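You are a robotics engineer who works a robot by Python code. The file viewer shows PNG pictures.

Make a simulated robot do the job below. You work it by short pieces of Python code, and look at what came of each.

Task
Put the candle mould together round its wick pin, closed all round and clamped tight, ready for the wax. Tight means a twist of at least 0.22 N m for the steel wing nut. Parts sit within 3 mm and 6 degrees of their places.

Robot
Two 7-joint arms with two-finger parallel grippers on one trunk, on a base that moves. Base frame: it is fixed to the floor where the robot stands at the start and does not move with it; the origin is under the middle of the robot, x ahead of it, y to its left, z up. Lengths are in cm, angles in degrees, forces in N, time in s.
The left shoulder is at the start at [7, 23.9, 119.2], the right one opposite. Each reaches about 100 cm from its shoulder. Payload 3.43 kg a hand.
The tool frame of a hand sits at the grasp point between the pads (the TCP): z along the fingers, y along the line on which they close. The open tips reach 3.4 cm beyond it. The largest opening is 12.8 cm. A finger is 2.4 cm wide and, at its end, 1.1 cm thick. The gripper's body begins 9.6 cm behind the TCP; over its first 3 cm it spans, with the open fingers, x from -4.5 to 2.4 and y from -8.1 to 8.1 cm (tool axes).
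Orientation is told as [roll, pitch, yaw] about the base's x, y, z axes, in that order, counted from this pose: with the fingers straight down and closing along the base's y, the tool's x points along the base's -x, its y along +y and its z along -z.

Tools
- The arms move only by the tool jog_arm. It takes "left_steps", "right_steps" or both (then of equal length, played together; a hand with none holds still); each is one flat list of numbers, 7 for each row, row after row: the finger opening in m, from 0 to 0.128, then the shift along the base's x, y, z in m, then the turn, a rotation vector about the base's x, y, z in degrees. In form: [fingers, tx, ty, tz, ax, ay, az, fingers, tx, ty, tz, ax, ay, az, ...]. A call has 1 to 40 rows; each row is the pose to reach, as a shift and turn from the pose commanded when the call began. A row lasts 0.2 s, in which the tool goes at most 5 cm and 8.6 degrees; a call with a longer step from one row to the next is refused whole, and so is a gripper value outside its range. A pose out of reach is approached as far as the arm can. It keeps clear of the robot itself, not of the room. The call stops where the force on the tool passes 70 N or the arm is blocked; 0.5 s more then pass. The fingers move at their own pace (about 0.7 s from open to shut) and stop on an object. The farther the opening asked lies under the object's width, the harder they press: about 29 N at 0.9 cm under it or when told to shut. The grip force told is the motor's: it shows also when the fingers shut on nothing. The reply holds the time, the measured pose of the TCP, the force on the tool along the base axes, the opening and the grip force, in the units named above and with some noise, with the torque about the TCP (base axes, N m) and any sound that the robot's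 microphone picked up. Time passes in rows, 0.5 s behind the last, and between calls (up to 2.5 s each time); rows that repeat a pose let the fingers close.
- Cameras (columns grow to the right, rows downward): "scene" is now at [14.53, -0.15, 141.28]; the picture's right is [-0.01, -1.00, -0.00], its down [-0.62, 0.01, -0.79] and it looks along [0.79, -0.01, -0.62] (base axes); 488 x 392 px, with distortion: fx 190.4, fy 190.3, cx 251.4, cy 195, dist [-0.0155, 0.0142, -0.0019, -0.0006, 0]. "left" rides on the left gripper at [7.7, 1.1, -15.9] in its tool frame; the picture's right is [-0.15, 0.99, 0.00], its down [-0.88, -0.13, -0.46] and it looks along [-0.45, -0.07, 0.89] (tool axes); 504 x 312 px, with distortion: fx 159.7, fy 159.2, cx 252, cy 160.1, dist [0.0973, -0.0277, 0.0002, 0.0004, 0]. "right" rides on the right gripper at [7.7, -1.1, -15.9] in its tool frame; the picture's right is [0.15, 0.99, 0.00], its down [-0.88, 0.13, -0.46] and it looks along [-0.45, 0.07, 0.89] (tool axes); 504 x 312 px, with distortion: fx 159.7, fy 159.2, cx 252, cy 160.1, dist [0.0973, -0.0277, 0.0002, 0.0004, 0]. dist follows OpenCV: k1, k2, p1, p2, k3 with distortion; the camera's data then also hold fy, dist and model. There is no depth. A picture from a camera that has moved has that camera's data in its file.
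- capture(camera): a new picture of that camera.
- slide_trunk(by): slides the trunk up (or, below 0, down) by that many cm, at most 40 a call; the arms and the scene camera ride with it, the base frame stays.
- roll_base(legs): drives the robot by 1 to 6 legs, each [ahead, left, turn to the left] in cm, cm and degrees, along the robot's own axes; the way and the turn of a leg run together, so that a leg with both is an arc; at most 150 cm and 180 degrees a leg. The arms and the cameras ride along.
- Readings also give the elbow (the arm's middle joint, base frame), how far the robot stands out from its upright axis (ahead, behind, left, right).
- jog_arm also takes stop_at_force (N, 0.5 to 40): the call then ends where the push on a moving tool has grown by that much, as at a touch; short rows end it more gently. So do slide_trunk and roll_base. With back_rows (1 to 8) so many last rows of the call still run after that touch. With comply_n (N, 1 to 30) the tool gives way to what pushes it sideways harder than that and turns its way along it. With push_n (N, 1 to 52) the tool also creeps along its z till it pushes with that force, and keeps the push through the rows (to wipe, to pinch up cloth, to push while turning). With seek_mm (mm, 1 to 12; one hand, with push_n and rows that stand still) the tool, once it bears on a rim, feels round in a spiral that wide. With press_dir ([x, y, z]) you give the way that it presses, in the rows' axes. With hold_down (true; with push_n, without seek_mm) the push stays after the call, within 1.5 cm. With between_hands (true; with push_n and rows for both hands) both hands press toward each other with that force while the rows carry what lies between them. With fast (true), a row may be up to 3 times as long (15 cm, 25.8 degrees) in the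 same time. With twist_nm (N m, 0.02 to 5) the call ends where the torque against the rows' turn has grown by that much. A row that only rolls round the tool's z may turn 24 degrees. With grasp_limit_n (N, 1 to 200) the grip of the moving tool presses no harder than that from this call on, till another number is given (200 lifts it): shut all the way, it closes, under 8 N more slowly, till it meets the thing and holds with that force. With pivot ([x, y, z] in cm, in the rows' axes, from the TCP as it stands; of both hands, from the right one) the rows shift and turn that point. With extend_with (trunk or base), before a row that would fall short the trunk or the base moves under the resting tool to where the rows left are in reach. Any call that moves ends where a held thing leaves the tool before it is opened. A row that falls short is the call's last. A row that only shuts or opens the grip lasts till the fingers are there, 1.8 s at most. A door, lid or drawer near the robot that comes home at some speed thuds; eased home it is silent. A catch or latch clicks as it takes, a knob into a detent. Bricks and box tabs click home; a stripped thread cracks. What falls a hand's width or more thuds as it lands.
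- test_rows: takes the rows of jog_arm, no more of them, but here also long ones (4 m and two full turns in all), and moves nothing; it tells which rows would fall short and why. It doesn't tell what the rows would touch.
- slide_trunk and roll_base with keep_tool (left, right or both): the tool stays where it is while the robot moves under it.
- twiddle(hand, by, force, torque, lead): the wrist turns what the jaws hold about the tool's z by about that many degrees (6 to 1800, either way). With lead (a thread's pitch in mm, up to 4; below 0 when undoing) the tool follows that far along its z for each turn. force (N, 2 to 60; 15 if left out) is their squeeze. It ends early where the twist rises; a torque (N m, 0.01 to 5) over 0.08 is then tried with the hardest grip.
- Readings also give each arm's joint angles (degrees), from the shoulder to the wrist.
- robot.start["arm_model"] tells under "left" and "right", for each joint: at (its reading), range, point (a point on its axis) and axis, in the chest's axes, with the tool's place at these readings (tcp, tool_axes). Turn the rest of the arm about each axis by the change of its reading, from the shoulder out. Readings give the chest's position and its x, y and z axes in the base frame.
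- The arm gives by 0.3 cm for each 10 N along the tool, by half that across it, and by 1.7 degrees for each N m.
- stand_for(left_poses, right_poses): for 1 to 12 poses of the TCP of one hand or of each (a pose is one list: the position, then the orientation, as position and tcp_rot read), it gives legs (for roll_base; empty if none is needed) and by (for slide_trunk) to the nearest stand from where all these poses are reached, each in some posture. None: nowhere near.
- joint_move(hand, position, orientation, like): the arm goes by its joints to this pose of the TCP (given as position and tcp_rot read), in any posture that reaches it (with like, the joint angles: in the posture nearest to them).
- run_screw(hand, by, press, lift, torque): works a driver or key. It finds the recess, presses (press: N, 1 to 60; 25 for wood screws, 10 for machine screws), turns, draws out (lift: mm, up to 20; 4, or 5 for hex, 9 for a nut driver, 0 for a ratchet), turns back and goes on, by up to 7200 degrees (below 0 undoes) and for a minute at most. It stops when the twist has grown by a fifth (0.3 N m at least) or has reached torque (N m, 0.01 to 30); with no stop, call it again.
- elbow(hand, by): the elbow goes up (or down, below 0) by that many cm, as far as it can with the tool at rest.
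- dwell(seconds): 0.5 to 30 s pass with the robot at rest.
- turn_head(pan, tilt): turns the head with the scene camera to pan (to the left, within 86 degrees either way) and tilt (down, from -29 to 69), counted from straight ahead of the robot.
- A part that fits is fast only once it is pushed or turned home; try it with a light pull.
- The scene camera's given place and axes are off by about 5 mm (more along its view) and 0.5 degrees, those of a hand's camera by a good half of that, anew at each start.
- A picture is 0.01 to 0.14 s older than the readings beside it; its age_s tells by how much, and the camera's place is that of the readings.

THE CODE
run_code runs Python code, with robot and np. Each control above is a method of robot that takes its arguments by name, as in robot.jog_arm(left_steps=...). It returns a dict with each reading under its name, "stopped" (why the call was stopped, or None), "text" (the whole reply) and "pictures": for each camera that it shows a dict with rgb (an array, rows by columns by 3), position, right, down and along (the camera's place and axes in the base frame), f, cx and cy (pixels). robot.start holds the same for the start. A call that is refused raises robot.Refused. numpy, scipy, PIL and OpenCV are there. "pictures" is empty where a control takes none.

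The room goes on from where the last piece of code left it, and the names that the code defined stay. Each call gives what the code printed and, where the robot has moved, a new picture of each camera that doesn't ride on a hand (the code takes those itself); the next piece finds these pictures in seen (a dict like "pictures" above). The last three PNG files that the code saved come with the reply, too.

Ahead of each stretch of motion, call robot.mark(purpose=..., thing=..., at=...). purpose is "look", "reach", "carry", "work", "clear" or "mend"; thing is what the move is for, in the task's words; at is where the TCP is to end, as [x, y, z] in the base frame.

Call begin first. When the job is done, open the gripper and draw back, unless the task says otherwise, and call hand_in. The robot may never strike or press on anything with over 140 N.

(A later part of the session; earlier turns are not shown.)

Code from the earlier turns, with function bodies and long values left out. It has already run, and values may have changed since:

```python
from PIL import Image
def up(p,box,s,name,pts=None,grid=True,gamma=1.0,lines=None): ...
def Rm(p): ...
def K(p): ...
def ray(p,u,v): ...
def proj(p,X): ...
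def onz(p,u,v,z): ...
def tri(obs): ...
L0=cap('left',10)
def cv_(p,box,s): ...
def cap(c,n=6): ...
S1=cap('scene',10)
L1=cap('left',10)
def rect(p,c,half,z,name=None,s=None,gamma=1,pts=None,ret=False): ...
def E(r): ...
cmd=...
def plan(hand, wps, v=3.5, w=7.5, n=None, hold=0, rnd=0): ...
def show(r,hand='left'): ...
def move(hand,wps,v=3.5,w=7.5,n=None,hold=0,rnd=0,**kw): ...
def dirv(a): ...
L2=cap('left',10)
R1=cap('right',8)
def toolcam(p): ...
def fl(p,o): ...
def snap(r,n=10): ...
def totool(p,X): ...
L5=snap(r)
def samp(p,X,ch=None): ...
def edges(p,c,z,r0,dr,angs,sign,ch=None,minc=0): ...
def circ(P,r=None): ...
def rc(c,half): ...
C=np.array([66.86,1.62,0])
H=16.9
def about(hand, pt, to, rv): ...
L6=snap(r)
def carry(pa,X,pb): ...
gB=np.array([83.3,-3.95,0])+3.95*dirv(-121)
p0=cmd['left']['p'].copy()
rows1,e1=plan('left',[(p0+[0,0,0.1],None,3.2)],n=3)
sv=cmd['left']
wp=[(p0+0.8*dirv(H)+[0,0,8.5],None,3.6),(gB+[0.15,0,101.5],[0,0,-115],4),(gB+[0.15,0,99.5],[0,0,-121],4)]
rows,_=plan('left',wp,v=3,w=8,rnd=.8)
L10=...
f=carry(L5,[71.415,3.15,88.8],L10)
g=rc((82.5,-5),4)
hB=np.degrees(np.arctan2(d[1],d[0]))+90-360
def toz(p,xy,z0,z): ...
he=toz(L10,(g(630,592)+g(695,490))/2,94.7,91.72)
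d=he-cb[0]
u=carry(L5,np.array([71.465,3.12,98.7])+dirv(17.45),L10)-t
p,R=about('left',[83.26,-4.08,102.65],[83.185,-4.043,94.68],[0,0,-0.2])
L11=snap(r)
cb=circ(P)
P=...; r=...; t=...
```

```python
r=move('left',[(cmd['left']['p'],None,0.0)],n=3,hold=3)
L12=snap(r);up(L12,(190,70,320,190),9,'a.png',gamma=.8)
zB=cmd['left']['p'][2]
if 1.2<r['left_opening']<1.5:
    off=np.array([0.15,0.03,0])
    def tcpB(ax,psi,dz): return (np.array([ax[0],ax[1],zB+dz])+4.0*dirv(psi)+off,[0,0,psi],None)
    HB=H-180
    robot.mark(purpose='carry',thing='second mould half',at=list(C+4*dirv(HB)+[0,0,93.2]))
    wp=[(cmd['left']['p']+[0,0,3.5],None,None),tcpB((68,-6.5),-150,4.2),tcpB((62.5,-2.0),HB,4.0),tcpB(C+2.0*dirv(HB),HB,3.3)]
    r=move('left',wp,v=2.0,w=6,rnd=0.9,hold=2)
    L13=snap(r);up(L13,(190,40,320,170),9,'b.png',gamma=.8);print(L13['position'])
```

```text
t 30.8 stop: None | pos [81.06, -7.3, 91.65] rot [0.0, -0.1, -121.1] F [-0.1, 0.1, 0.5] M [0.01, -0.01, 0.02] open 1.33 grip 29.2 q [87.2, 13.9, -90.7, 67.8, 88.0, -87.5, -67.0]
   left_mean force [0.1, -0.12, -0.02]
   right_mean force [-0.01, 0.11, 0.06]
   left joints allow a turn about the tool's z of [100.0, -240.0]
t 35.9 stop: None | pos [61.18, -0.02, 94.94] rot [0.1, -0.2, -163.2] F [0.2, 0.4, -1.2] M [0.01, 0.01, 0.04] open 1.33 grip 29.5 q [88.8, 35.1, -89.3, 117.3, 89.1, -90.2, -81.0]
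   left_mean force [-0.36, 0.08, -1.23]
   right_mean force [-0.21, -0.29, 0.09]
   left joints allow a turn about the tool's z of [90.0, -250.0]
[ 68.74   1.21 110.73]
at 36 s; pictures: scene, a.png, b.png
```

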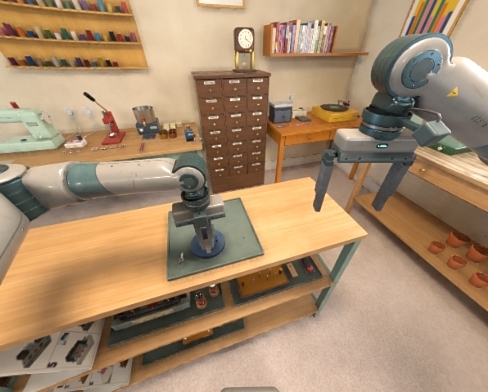

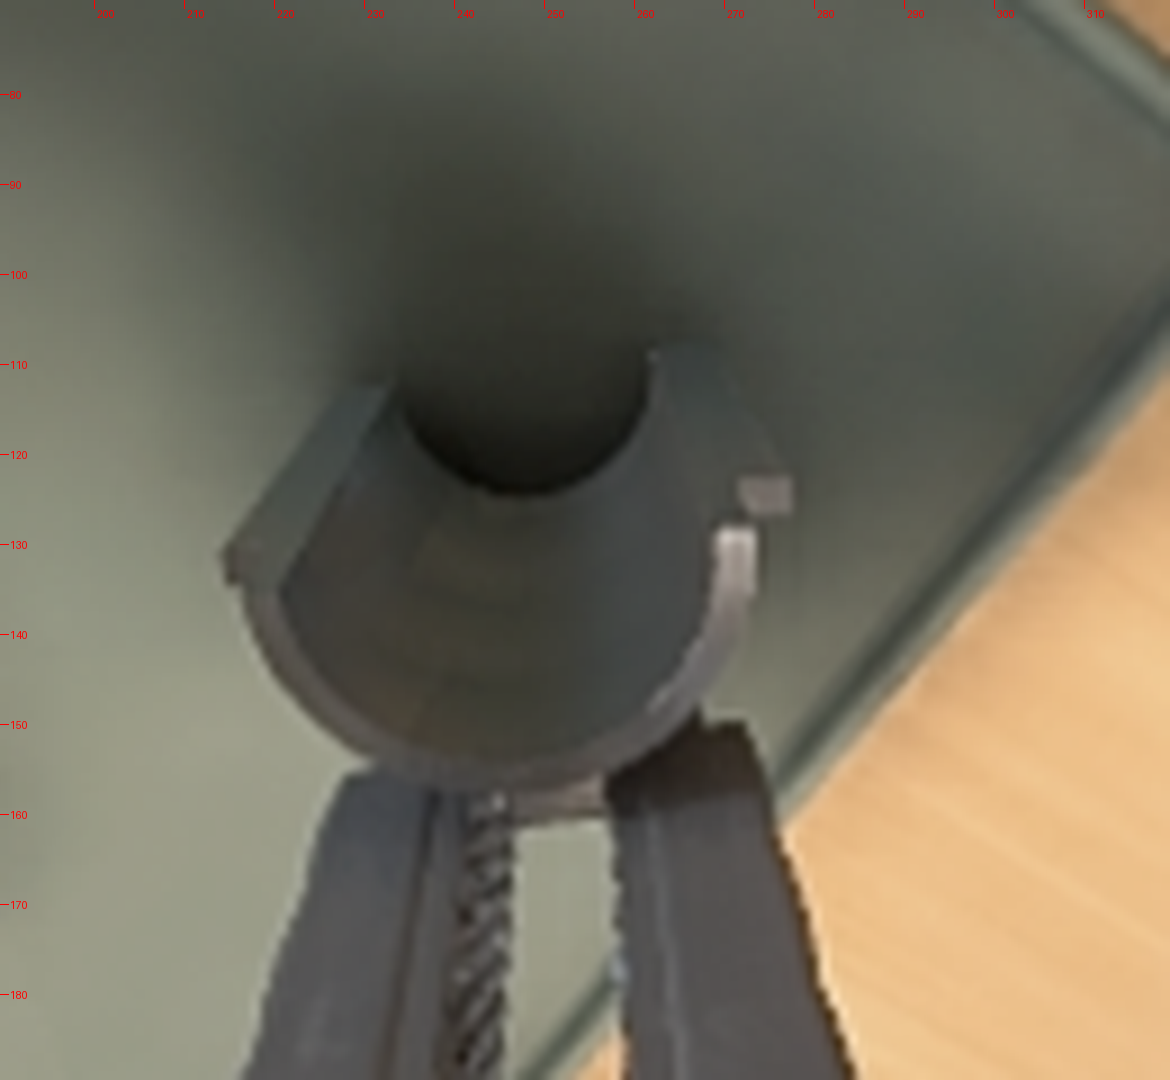

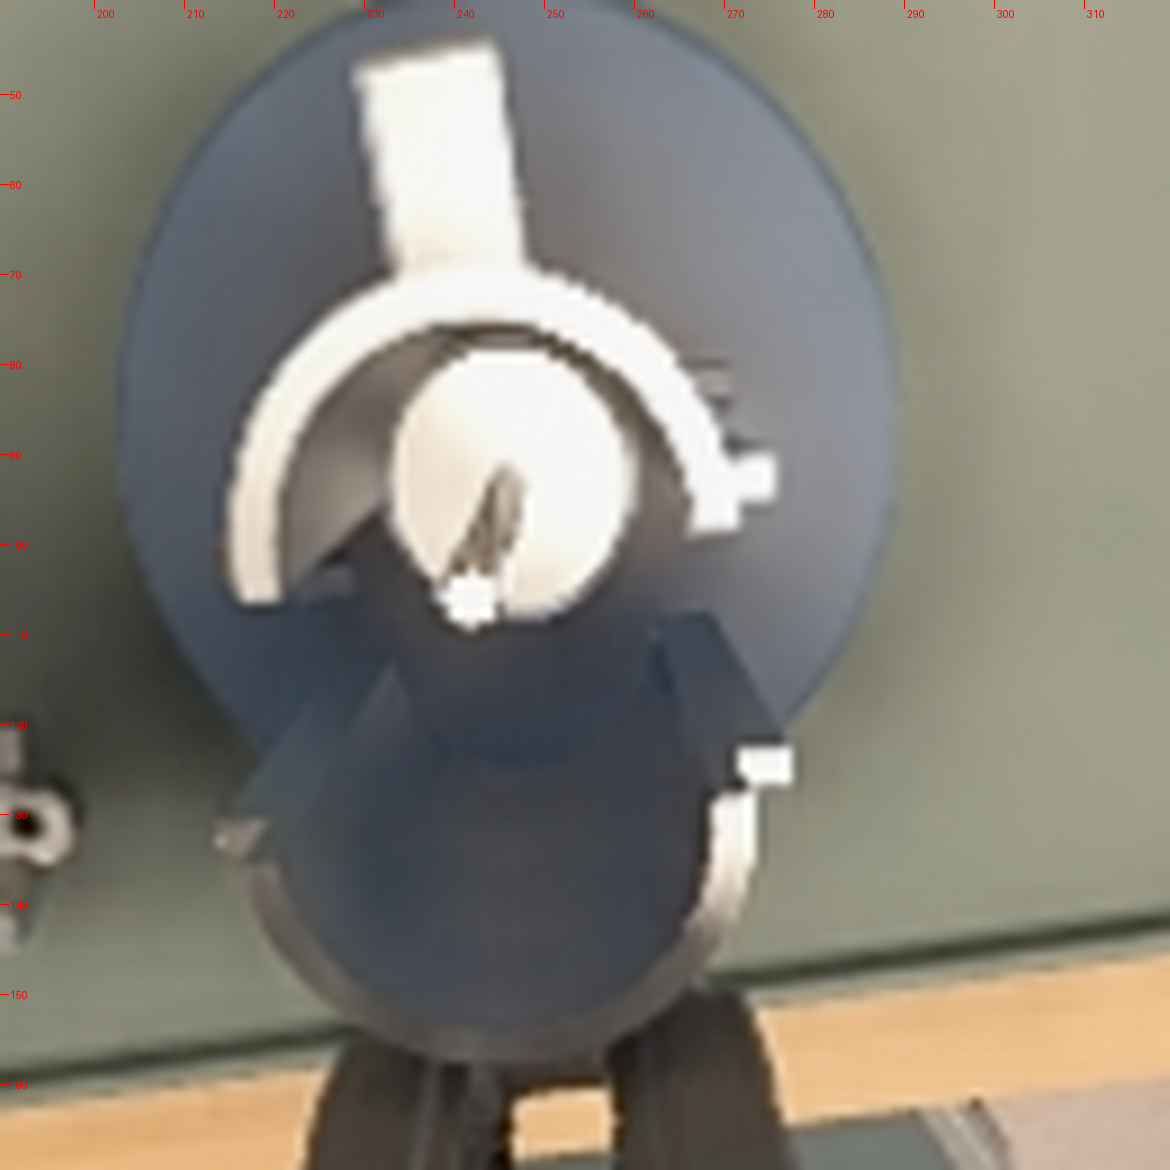

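```python
P,uv=edges(L13,C,86.45,5.8,.5,np.r_[-110:90:4],-1,[-1,0,1]);print('base',circ(P))
P,uv=edges(L13,C,87.3,1.8,.3,np.r_[0:170:6,215:360:6],-1);print('boss',circ(P))
for z in (96.25,96.4):
    P,uv=edges(L13,C,z,2.0,.25,np.arange(-62,98,4),1);print('A in',z,circ(P))
    P,uv=edges(L13,C,z,2.4,.25,np.r_[-50:0:4,35:98:4],-1);print('A out',z,circ(P))
a13=cv_(L13,(190,40),9);print('pin',onz(*a13(471,601),97.87))
# held half from the picture at the grasp
t=carry(L5,[71.465,3.12,98.7],L12);f=carry(L5,[71.415,3.15,88.8],L12);print(t,f)
P,uv=edges(L12,f,f[2]-.05,2.0,.25,np.arange(-195,-45,4),1);cf=circ(P,2.0);print('foot',circ(P),cf)
fB=carry(L12,[*cf[0],f[2]-.05],L13);print('foot B',fB)
t=carry(L5,[71.465,3.12,98.7],L13);print(t)
rect(L13,C+1.5*dirv(HB),4,t[2]-.05,'a.png',gamma=.6);rect(L13,C+1.5*dirv(HB),4,96.35,'b.png',gamma=.6);rect(L13,C+1.5*dirv(HB),4,fB[2],'c.png',gamma=.5)
```

```text
base (array([66.653,  1.604,  5.955]), np.float64(0.006), 50)
boss (array([66.653,  1.602,  1.767]), np.float64(0.019), 53)
A in 96.25 (array([66.74,  1.58,  1.99]), np.float64(0.007), 40)
A out 96.25 (array([66.747,  1.572,  2.394]), np.float64(0.009), 29)
A in 96.4 (array([66.76 ,  1.575,  1.97 ]), np.float64(0.005), 40)
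A out 96.4 (array([66.766,  1.567,  2.371]), np.float64(0.008), 29)
pin [66.669  1.636 97.87 ]
[83.006 -3.957 94.824] [83.016 -3.984 84.924]
foot (array([83.017, -3.998,  1.974]), np.float64(0.006), 38) (array([83.035, -3.971]), np.float64(0.008), 38)
foot B [64.744  1.148 88.137]
[64.712  1.202 98.087]
at 36 s; pictures: a.png, b.png, c.png
```

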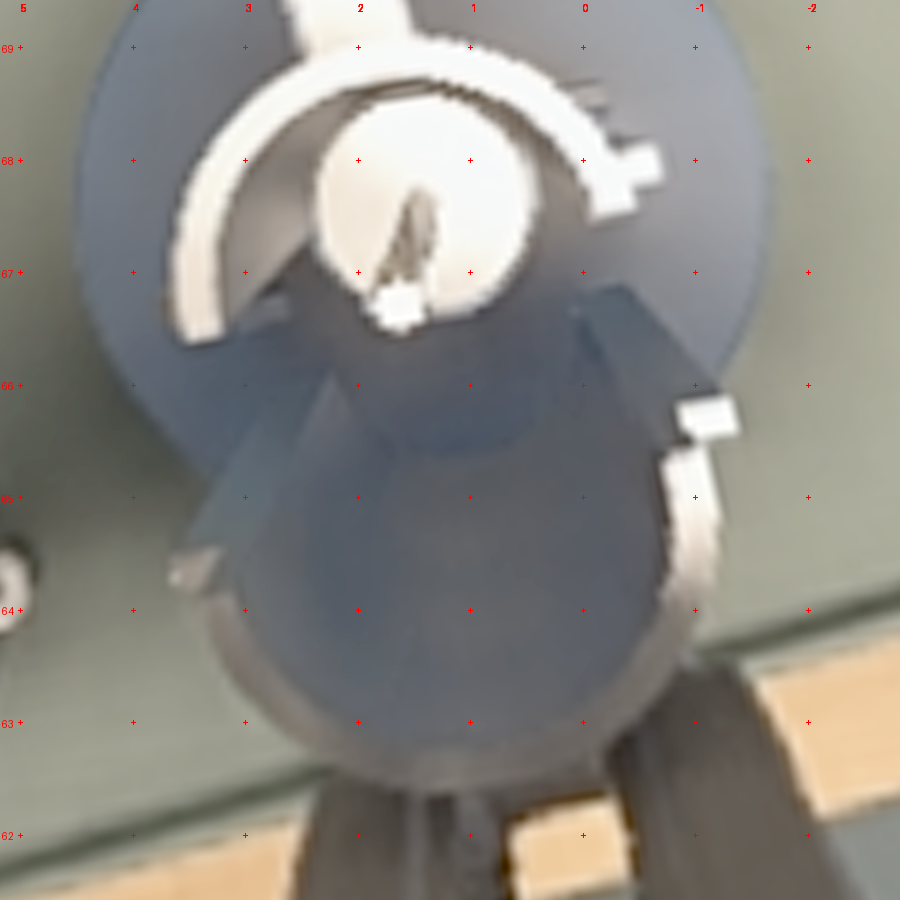

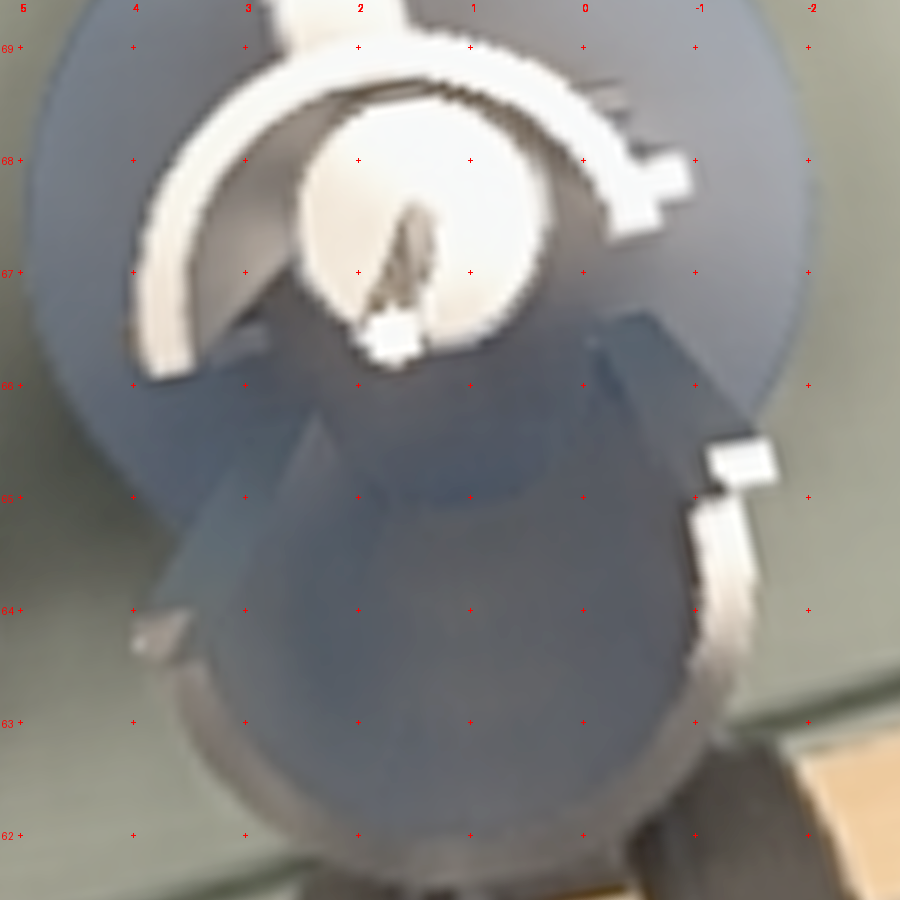

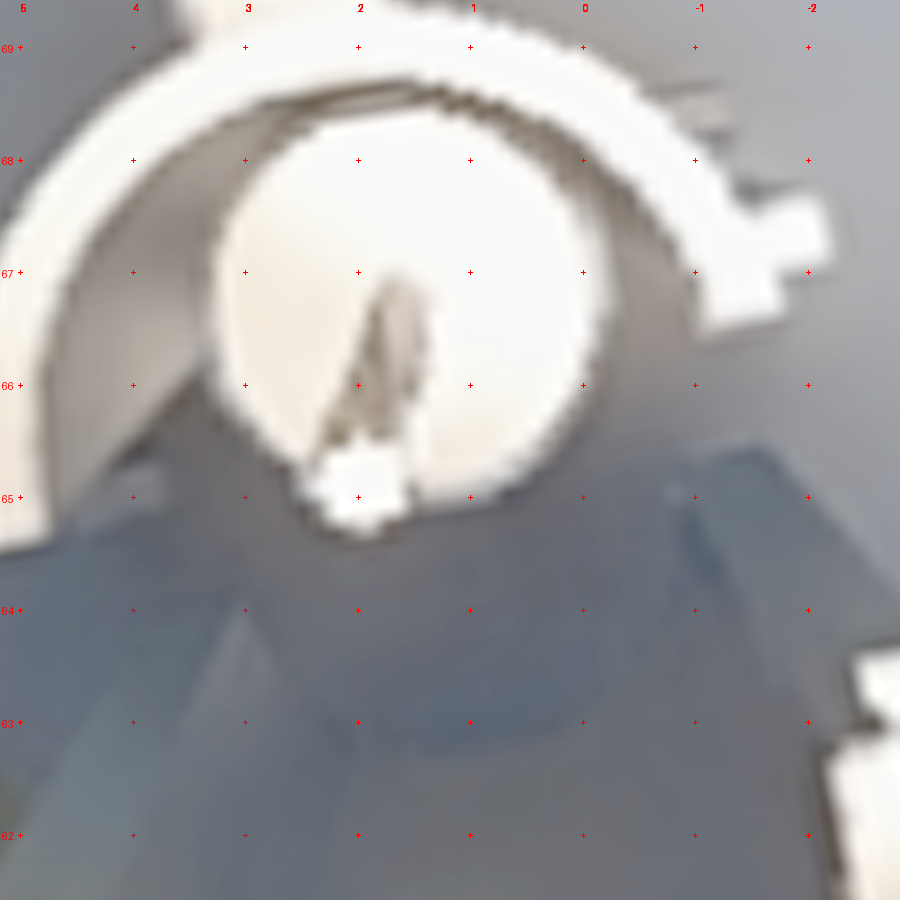

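```python
p,R=about('left',fB,np.array([66.655,1.595,87.6])+0.05*dirv(HB),[0,0,0])
r=move('left',[(p,R,None)],v=0.5,hold=2)
L14=snap(r);up(L14,(190,55,320,175),9,'a.png',gamma=.7)
def chk(L):
    P,uv=edges(L,C,86.45,5.8,.5,np.r_[-110:90:4],-1,[-1,0,1]);print('base',circ(P))
    P,uv=edges(L,C,96.3,2.0,.3,np.r_[-62:-30:3,60:98:3],1);print('A in',circ(P))
    P,uv=edges(L,C,96.3,2.4,.35,np.r_[-50:0:4,35:98:4],-1);print('A out',circ(P))
    print('foot B',carry(L13,fB,L),L['position'])
chk(L14)
```

```text
t 37.5 stop: None | pos [62.94, 0.41, 94.41] rot [0.1, -0.2, -163.2] F [-0.2, 0.7, -0.2] M [-0.03, 0.0, 0.0] open 1.33 grip 29.5 q [88.3, 34.9, -89.4, 113.9, 88.5, -90.0, -84.1]
   left_mean force [0.16, -0.12, -1.41]
   right_mean force [-0.02, 0.03, 0.14]
   left joints allow a turn about the tool's z of [80.0, -250.0]
base (array([66.692,  1.579,  5.934]), np.float64(0.008), 50)
A in (array([66.715,  1.529,  2.008]), np.float64(0.012), 24)
A out (array([66.738,  1.52 ,  2.39 ]), np.float64(0.011), 29)
foot B [66.599  1.478 87.469] [ 70.61   1.52 110.06]
at 37 s; pictures: scene, a.png
```

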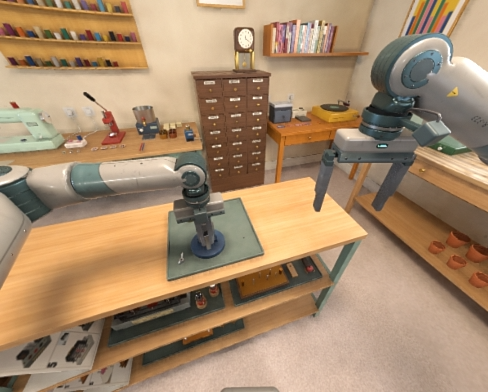

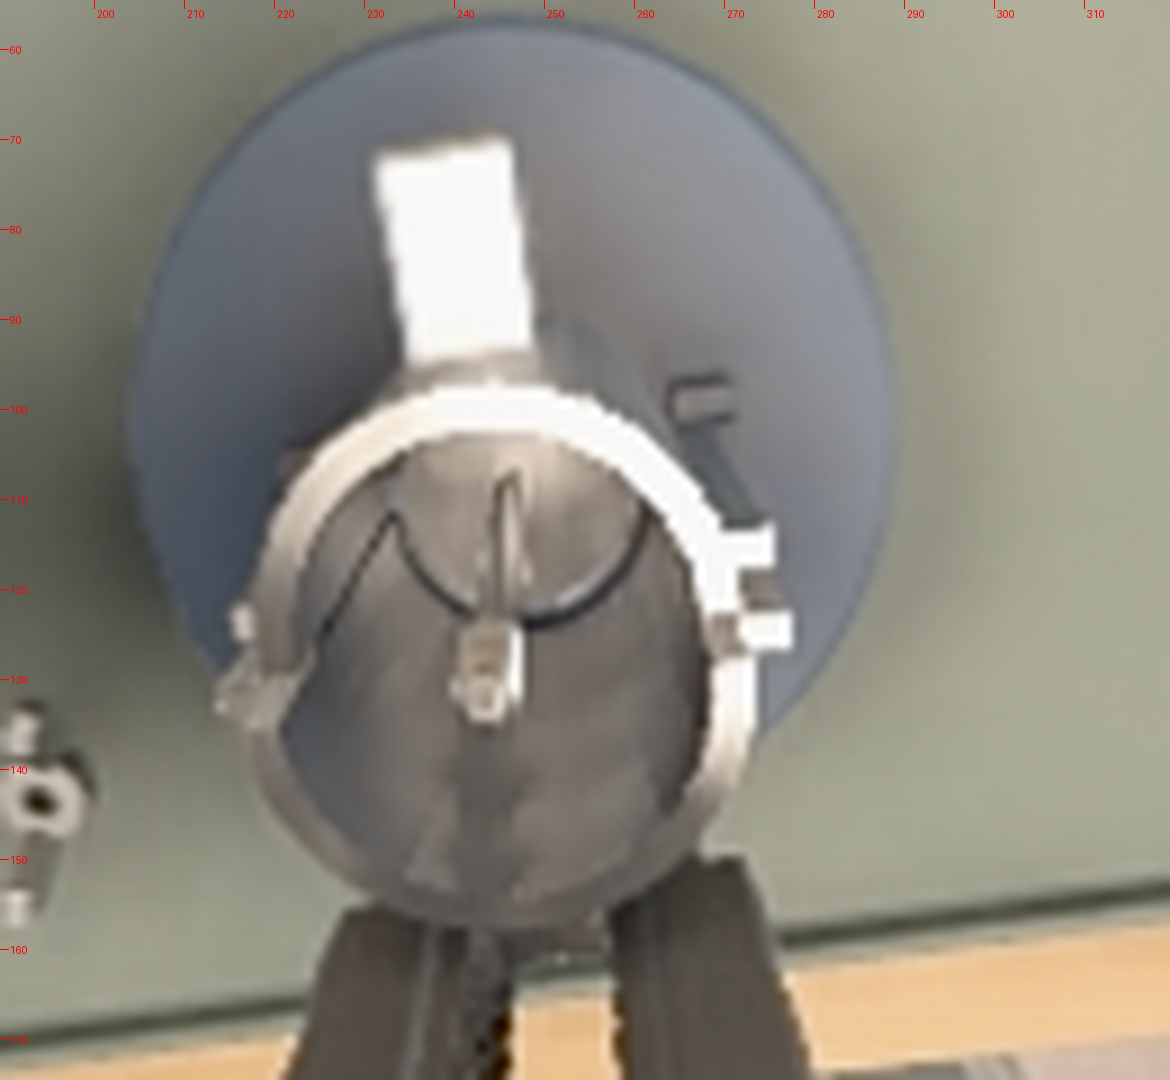

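```python
c0=dict(cmd['left'])
r=move('left',[(c0['p']+[0.03,0.055,-0.3],None,None),(c0['p']+[0.03,0.055,-1.3],None,None)],n=9,hold=3,stop_at_force=7)
L15=snap(r);up(L15,(190,55,320,175),9,'a.png',gamma=.7);chk(L15);print(cmd['left']['p'])
rect(L15,C,4,96.35,'b.png',gamma=.7)
```

```text
t 40.0 stop: None | pos [62.88, 0.32, 93.24] rot [0.1, -0.1, -163.2] F [0.1, -0.8, 1.5] M [0.01, 0.0, -0.04] open 1.33 grip 28.7 q [87.2, 35.0, -89.9, 113.8, 87.2, -89.3, -84.4]
   left_mean force [-0.28, -1.01, 1.2]
   right_mean force [0.0, -0.09, 0.11]
   left joints allow a turn about the tool's z of [80.0, -260.0]
base (array([66.719,  1.68 ,  5.938]), np.float64(0.006), 50)
A in (array([66.833,  1.645,  1.96 ]), np.float64(0.006), 24)
A out (array([66.799,  1.616,  2.375]), np.float64(0.008), 29)
foot B [66.711  1.625 86.34 ] [ 70.67   1.65 108.94]
[63.163  0.393 92.993]
at 40 s; pictures: scene, a.png, b.png
```

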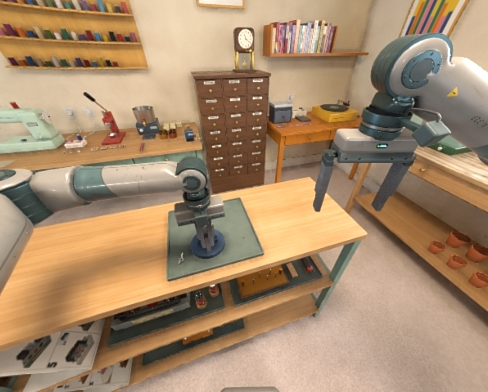

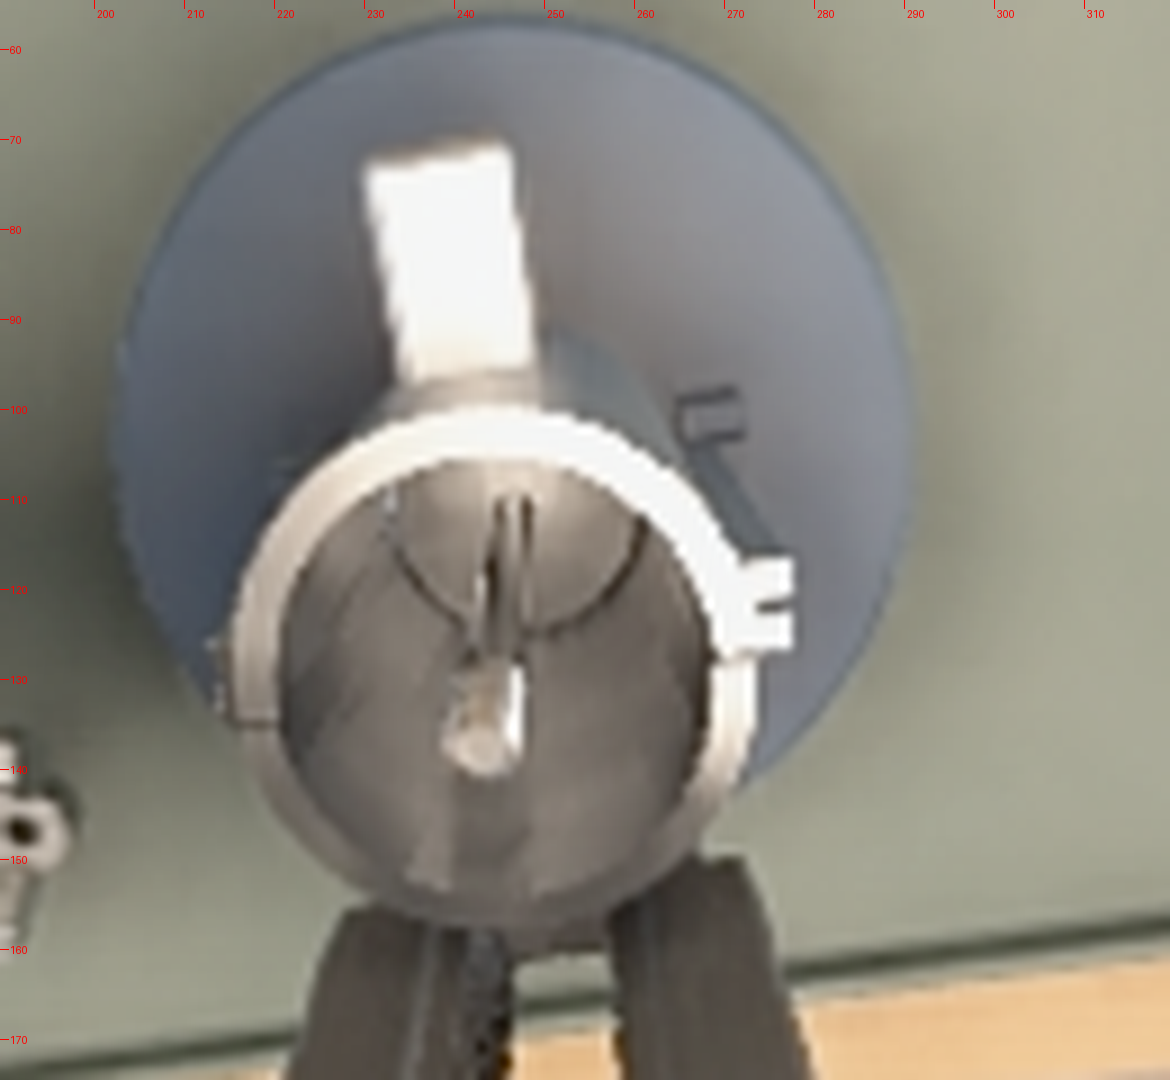

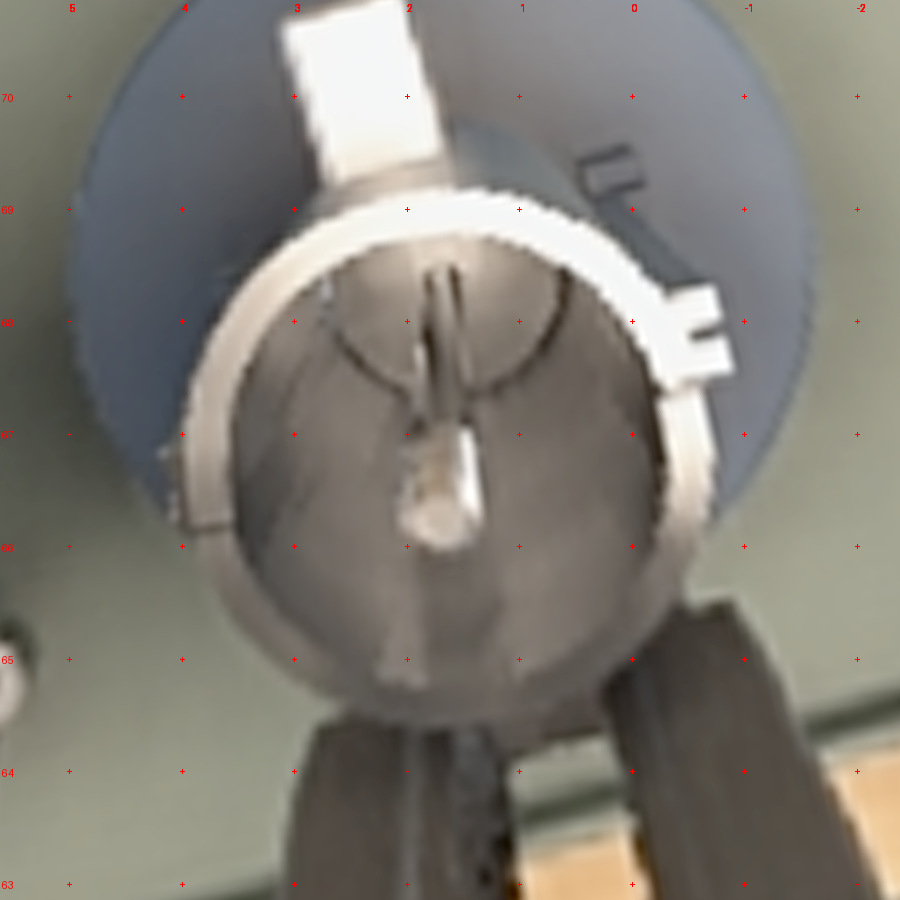

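```python
K0=np.array([80.55,11.05,86.5]);N0=np.array([60.05,9.22,86])
def tile(Ls,X,half,s,name,gamma=.8):
    ims=[]
    for L in Ls:
        u,v=np.round(proj(L,X)[0]).astype(int);box=(u-half,v-half,u+half,v+half);up(L,box,s,'/tmp/_t.jpg',gamma=gamma);ims.append(Image.open('/tmp/_t.jpg').copy());print(box[:2],end=' ')
    w=ims[0].width;nc=min(3,len(ims));nr=(len(ims)+nc-1)//nc;o=Image.new('RGB',(w*nc,w*nr))
    for i,m in enumerate(ims):o.paste(m,(i%nc*w,i//nc*w))
    o.save(name);print()
tile([L0,L1,L2,L5,L10,S1],K0,26,9,'a.png')
tile([L0,L1,L6,L10,L14,R1],N0,20,12,'b.png')
for z in (86.3,86.6):
  for L,an in[(L0,np.r_[0:360:6]),(L1,np.r_[0:360:6]),(L5,np.r_[0:230:5]),(L10,np.r_[0:360:6])]:
    P,uv=edges(L,K0,z,2.85,.5,an,-1,[1,-.7,-.2]);print(z,circ(P))
rect(L10,K0,4,86.5,'c.png',gamma=.7)
```

```text
(np.int64(190), np.int64(136)) (np.int64(227), np.int64(102)) (np.int64(202), np.int64(178)) (np.int64(258), np.int64(141)) (np.int64(134), np.int64(-4)) (np.int64(165), np.int64(188)) 
(np.int64(168), np.int64(69)) (np.int64(212), np.int64(14)) (np.int64(297), np.int64(39)) (np.int64(79), np.int64(106)) (np.int64(174), np.int64(123)) (np.int64(384), np.int64(126)) 
86.3 (array([80.664, 10.972,  2.965]), np.float64(0.03), 60)
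86.3 (array([80.719, 11.135,  2.948]), np.float64(0.02), 60)
86.3 (array([80.711, 11.156,  2.951]), np.float64(0.01), 46)
86.3 (array([80.609, 10.954,  2.888]), np.float64(0.015), 52)
86.6 (array([80.521, 11.066,  2.946]), np.float64(0.027), 60)
86.6 (array([80.634, 11.142,  2.927]), np.float64(0.019), 60)
86.6 (array([80.554, 11.057,  2.917]), np.float64(0.009), 46)
86.6 (array([80.672, 10.833,  2.862]), np.float64(0.011), 50)
at 40 s; pictures: a.png, b.png, c.png
```

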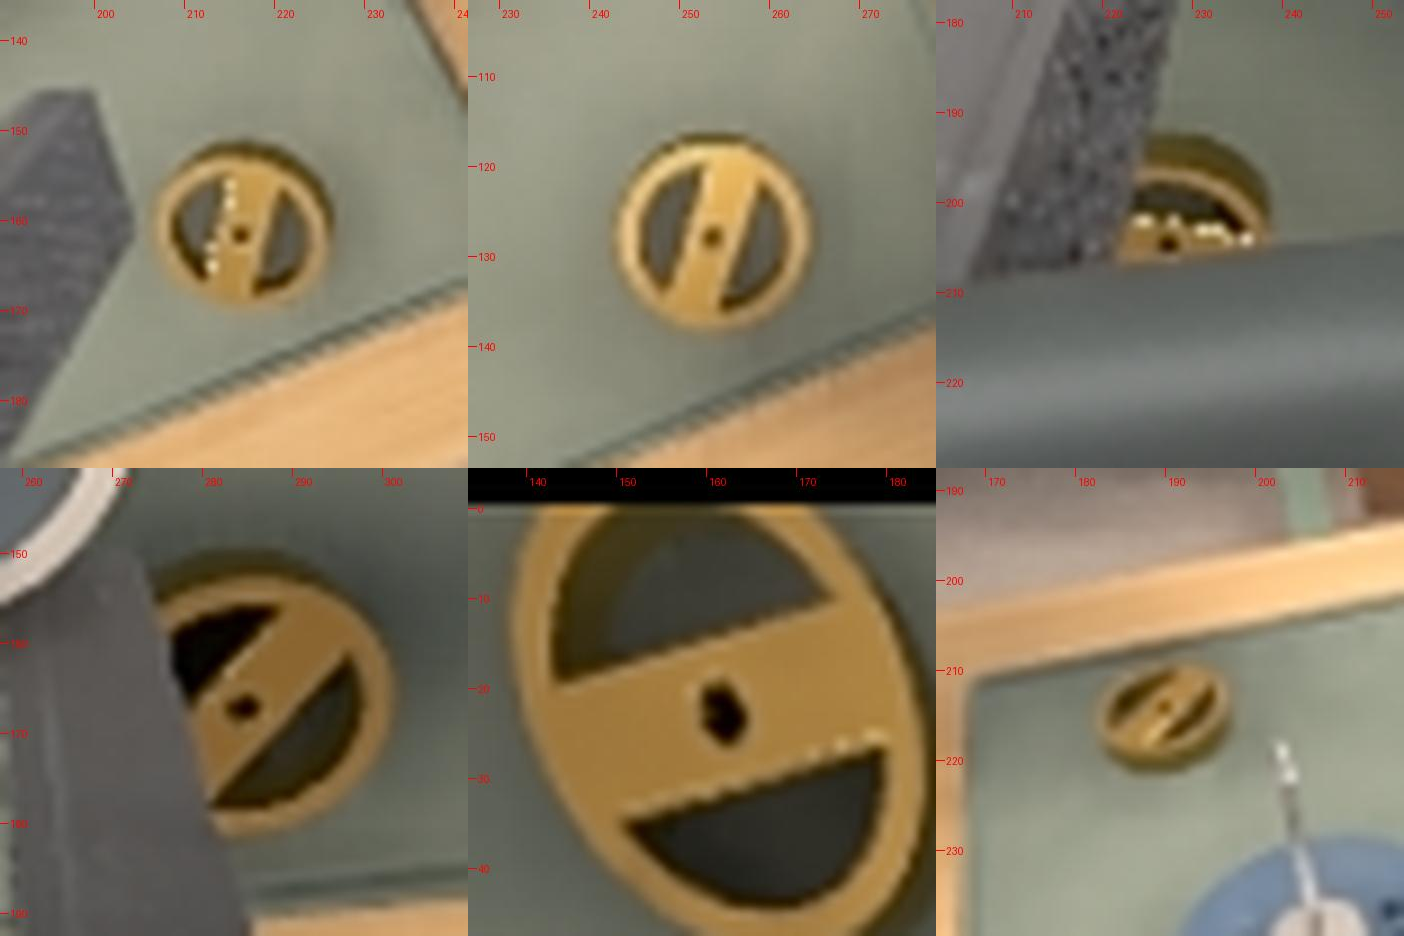

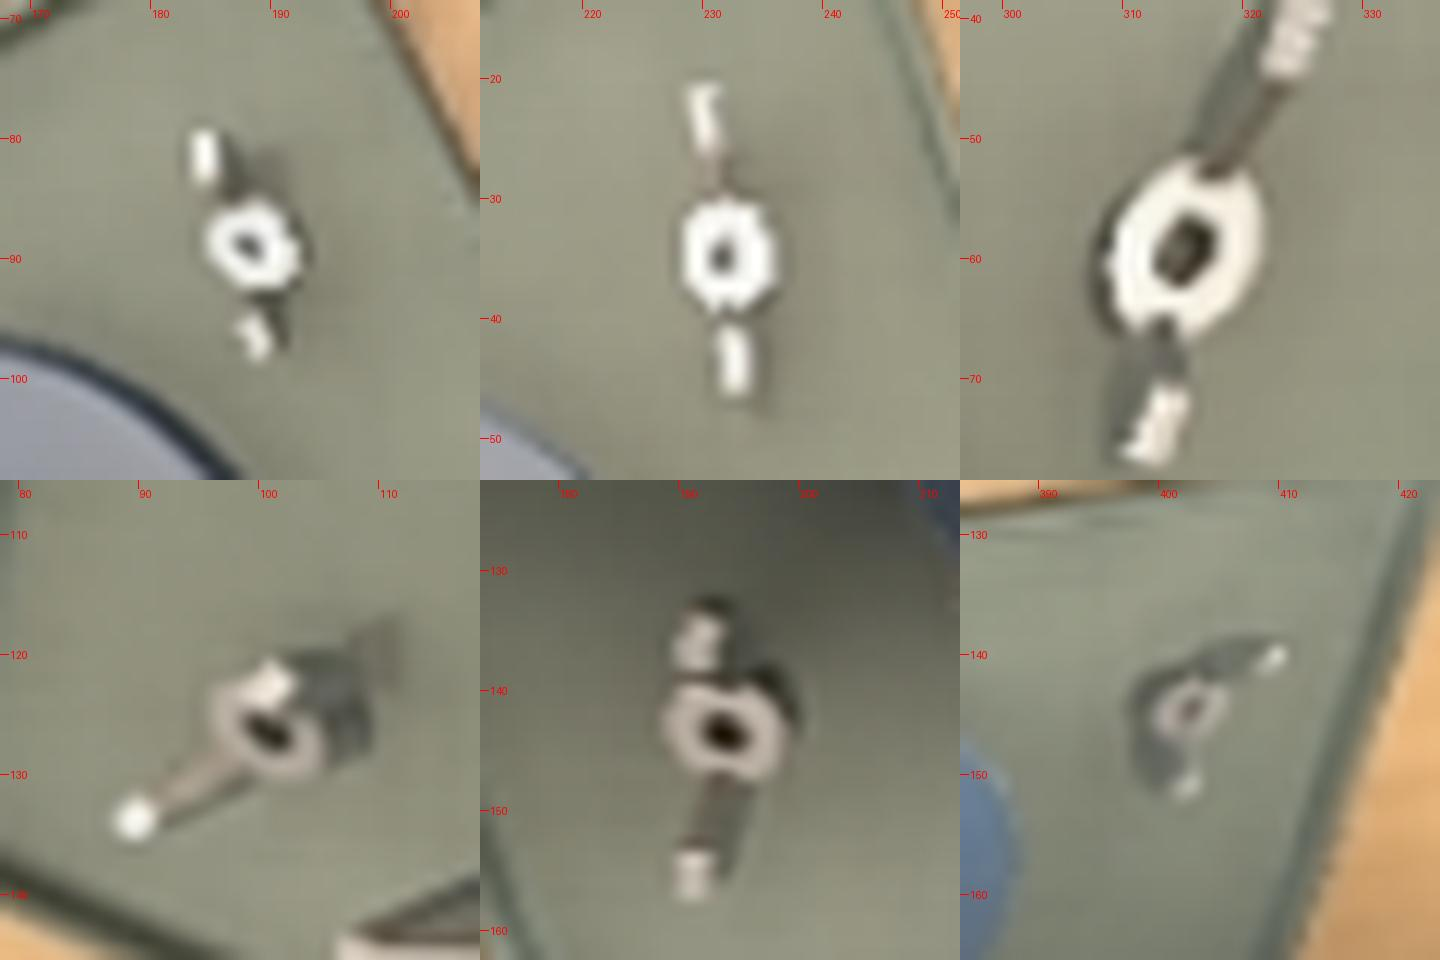

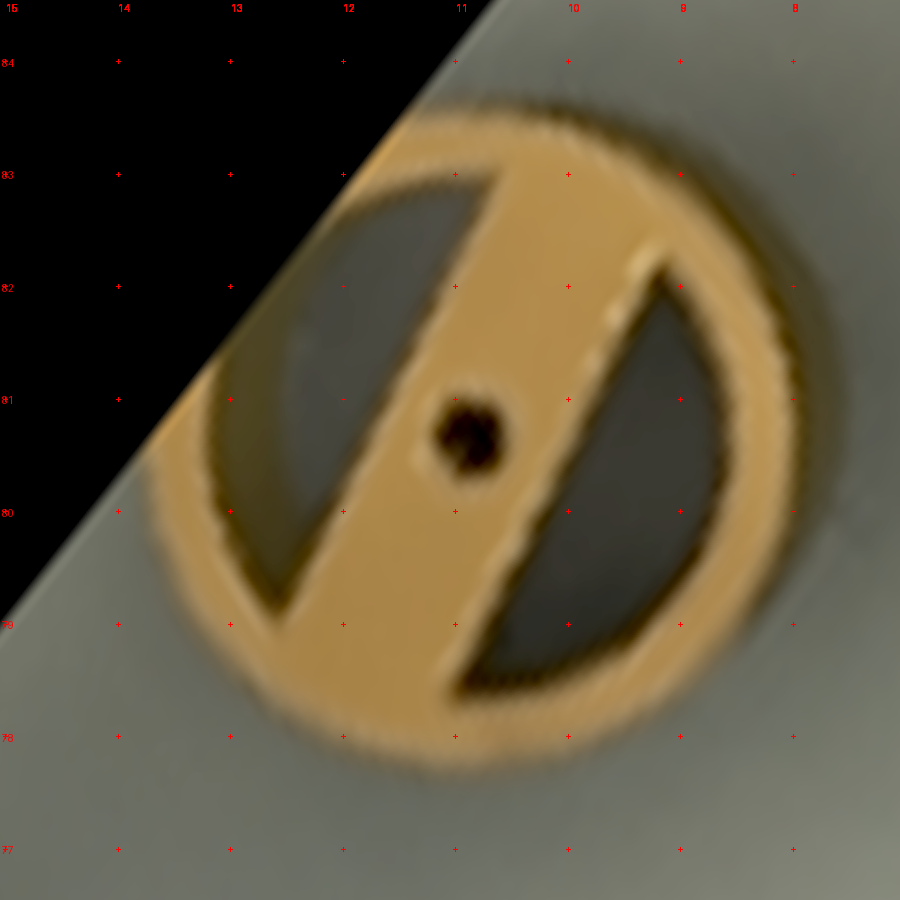

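```python
p0=cmd['left']['p'].copy();off=np.array([0.2,0.0,-0.12])
robot.mark(purpose='clear',thing='second mould half',at=list(p0+[0,0,9.5]))
r=move('left',[(p0+[0,0,0.05],None,3.2)],n=3)
L16=snap(r);up(L16,(190,55,320,175),9,'a.png',gamma=.7)
K0=np.array([80.62,11.02,86.4])
robot.mark(purpose='reach',thing='mould cap',at=[80.62,11.02,88.5])
r=move('left',[(p0+0.8*dirv(HB)+[0,0,9.8],None,3.6),([74.5,7.5,102.8],[0,0,-135],6.5),(K0+off+[0,0,9],[0,0,-116],8.2),(K0+off+[0,0,6],[0,0,-116],8.2)],v=3,w=8,rnd=.6)
L17=snap(r);up(L17,(100,70,330,215),5.5,'b.png',gamma=.7)
rect(L17,K0,4,86.4,'c.png',gamma=.7)
P,uv=edges(L17,K0,86.4,2.9,.5,np.r_[0:360:6],-1,[1,-.7,-.2]);print(circ(P),totool(L17,[*circ(P)[0][:2],86.4]))
```

```text
t 41.2 stop: None | pos [63.07, 0.27, 93.14] rot [-0.1, -0.1, -163.1] F [0.7, 0.3, 0.0] M [-0.03, 0.02, 0.02] open 3.16 grip 0.0 q [87.2, 34.8, -90.0, 113.7, 87.1, -89.4, -84.3]
   left joints allow a turn about the tool's z of [80.0, -260.0]
t 45.4 stop: None | pos [80.76, 10.91, 92.49] rot [0.2, -0.3, -115.9] F [-0.3, -0.6, 0.0] M [0.0, 0.01, 0.0] open 8.31 grip 0.1 q [89.2, 33.3, -92.1, 76.5, 90.0, -86.9, -72.6]
   left joints allow a turn about the tool's z of [90.0, -240.0]
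(array([80.735, 11.121,  2.735]), np.float64(0.086), 60) [ 0.211 -0.136  6.089]
at 45 s; pictures: scene, a.png, b.png, c.png
```

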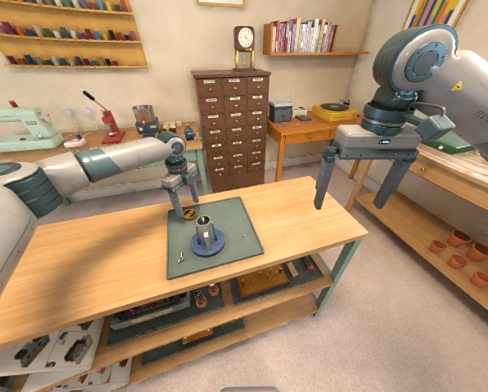

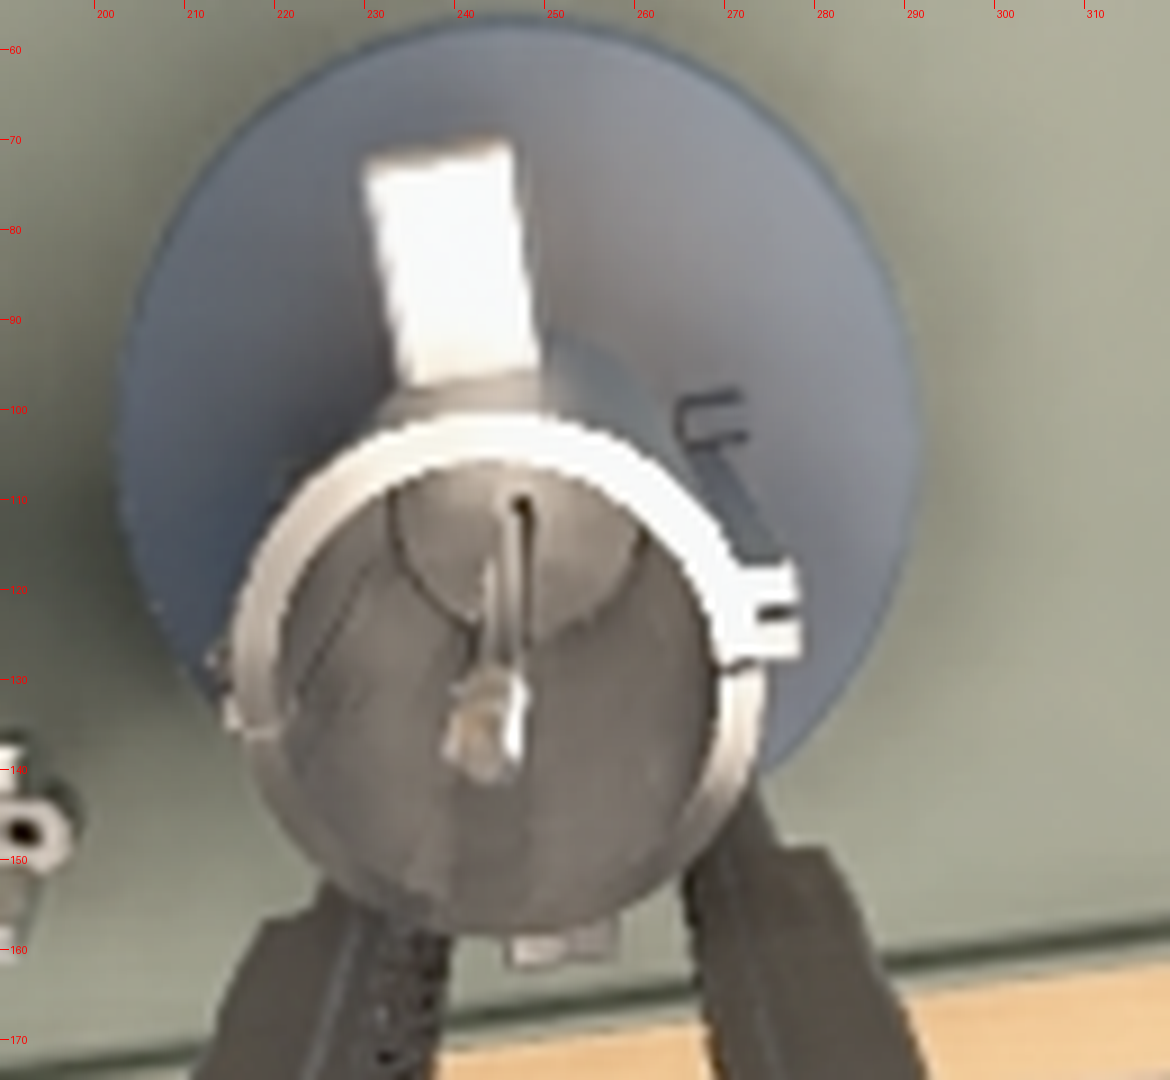

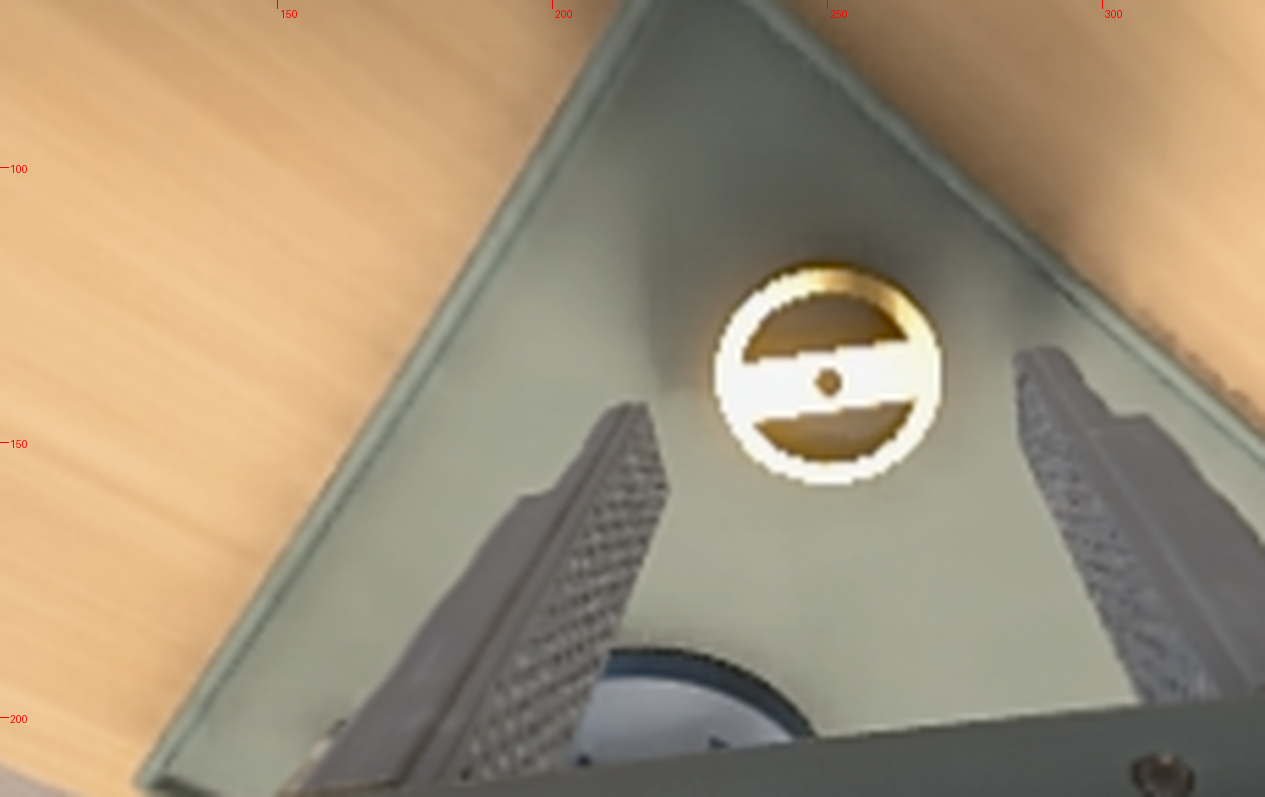

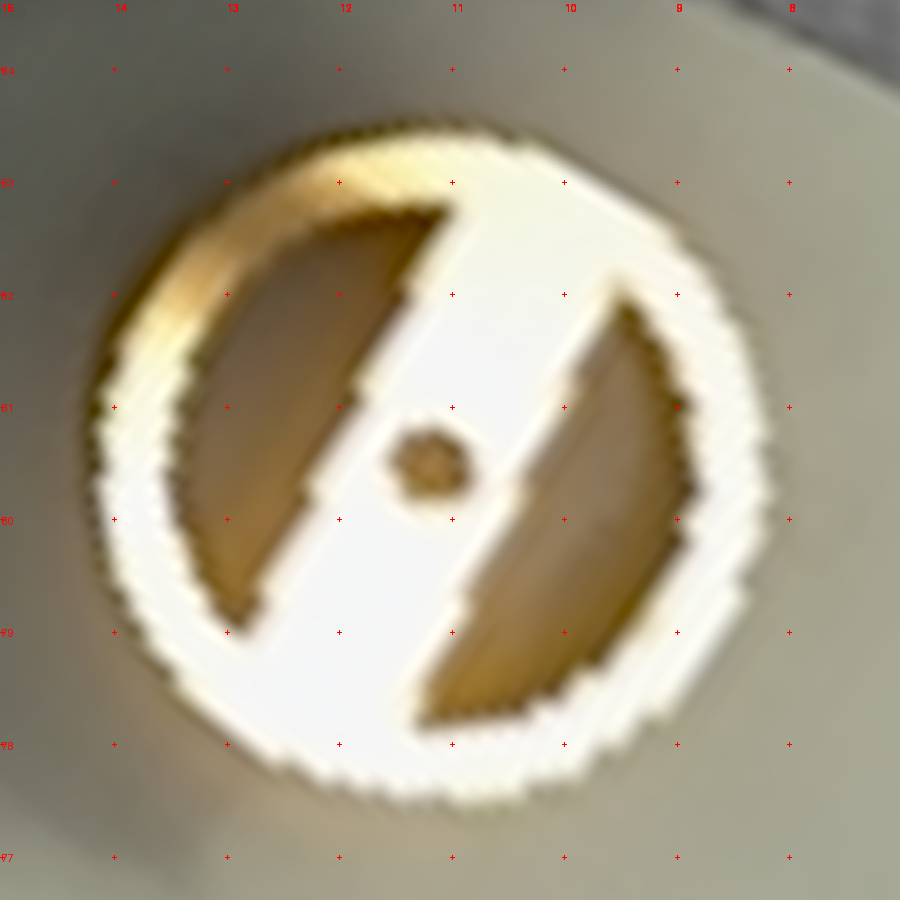

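```python
Mct=np.array([[-0.1457,0.9893,-0.0003],[-0.8797,-0.1297,-0.4575],[-0.4526,-0.0664,0.8892]]);U,_,V=np.linalg.svd(Mct);Mct=U@V
tc=np.array([7.8,1.14,-15.78])
def w2t(p,X): return Mct.T@(Rm(p)@(np.array(X,float)-p['position']))+tc
def t2w(p,x): return p['position']+Rm(p).T@(Mct@(np.array(x,float)-tc))
print(w2t(L5,[71.415,3.15,88.8]),w2t(L5,[71.465,3.12,98.7]),w2t(L13,fB),w2t(L5,np.array([71.44,3.135,94])+3.9*dirv(17.45)))
P,uv=edges(L17,K0,86.4,2.9,.5,np.r_[0:360:6],-1);ck=circ(P);print(ck,w2t(L17,[*ck[0][:2],86.4]))
tip=t2w(L17,[0,-0.03,3.4]);print(tip)
p,R=about('left',tip,[*ck[0][:2],85.12],[0,0,0])
r=move('left',[(p,R,7.4)],v=1.5,stop_at_force=6)
L18=snap(r)
P,uv=edges(L18,K0,86.4,2.9,.4,np.r_[0:360:6],-1);ck=circ(P);print(ck,w2t(L18,[*ck[0][:2],86.4]),t2w(L18,[0,0,3.4]))
up(L18,(190,100,320,205),9,'a.png',gamma=.7)
```

```text
[ 3.968 -0.048  6.765] [ 3.961 -0.067 -3.135] [ 3.989 -0.039  6.815] [ 0.066 -0.05   1.552]
(array([80.456, 11.168,  2.937]), np.float64(0.013), 60) [ 0.092 -0.256  6.   ]
[80.618 10.996 89.   ]
t 47.5 stop: None | pos [80.59, 11.21, 88.47] rot [-0.1, -0.5, -115.8] F [0.3, -0.1, -0.3] M [0.01, -0.03, -0.03] open 7.54 grip 0.0 q [85.9, 33.3, -92.5, 76.2, 88.0, -84.4, -72.8]
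   left joints allow a turn about the tool's z of [90.0, -240.0]
(array([80.438, 11.187,  2.92 ]), np.float64(0.012), 60) [0.048 0.047 2.058] [80.369 11.159 85.058]
at 47 s; pictures: scene, a.png
```

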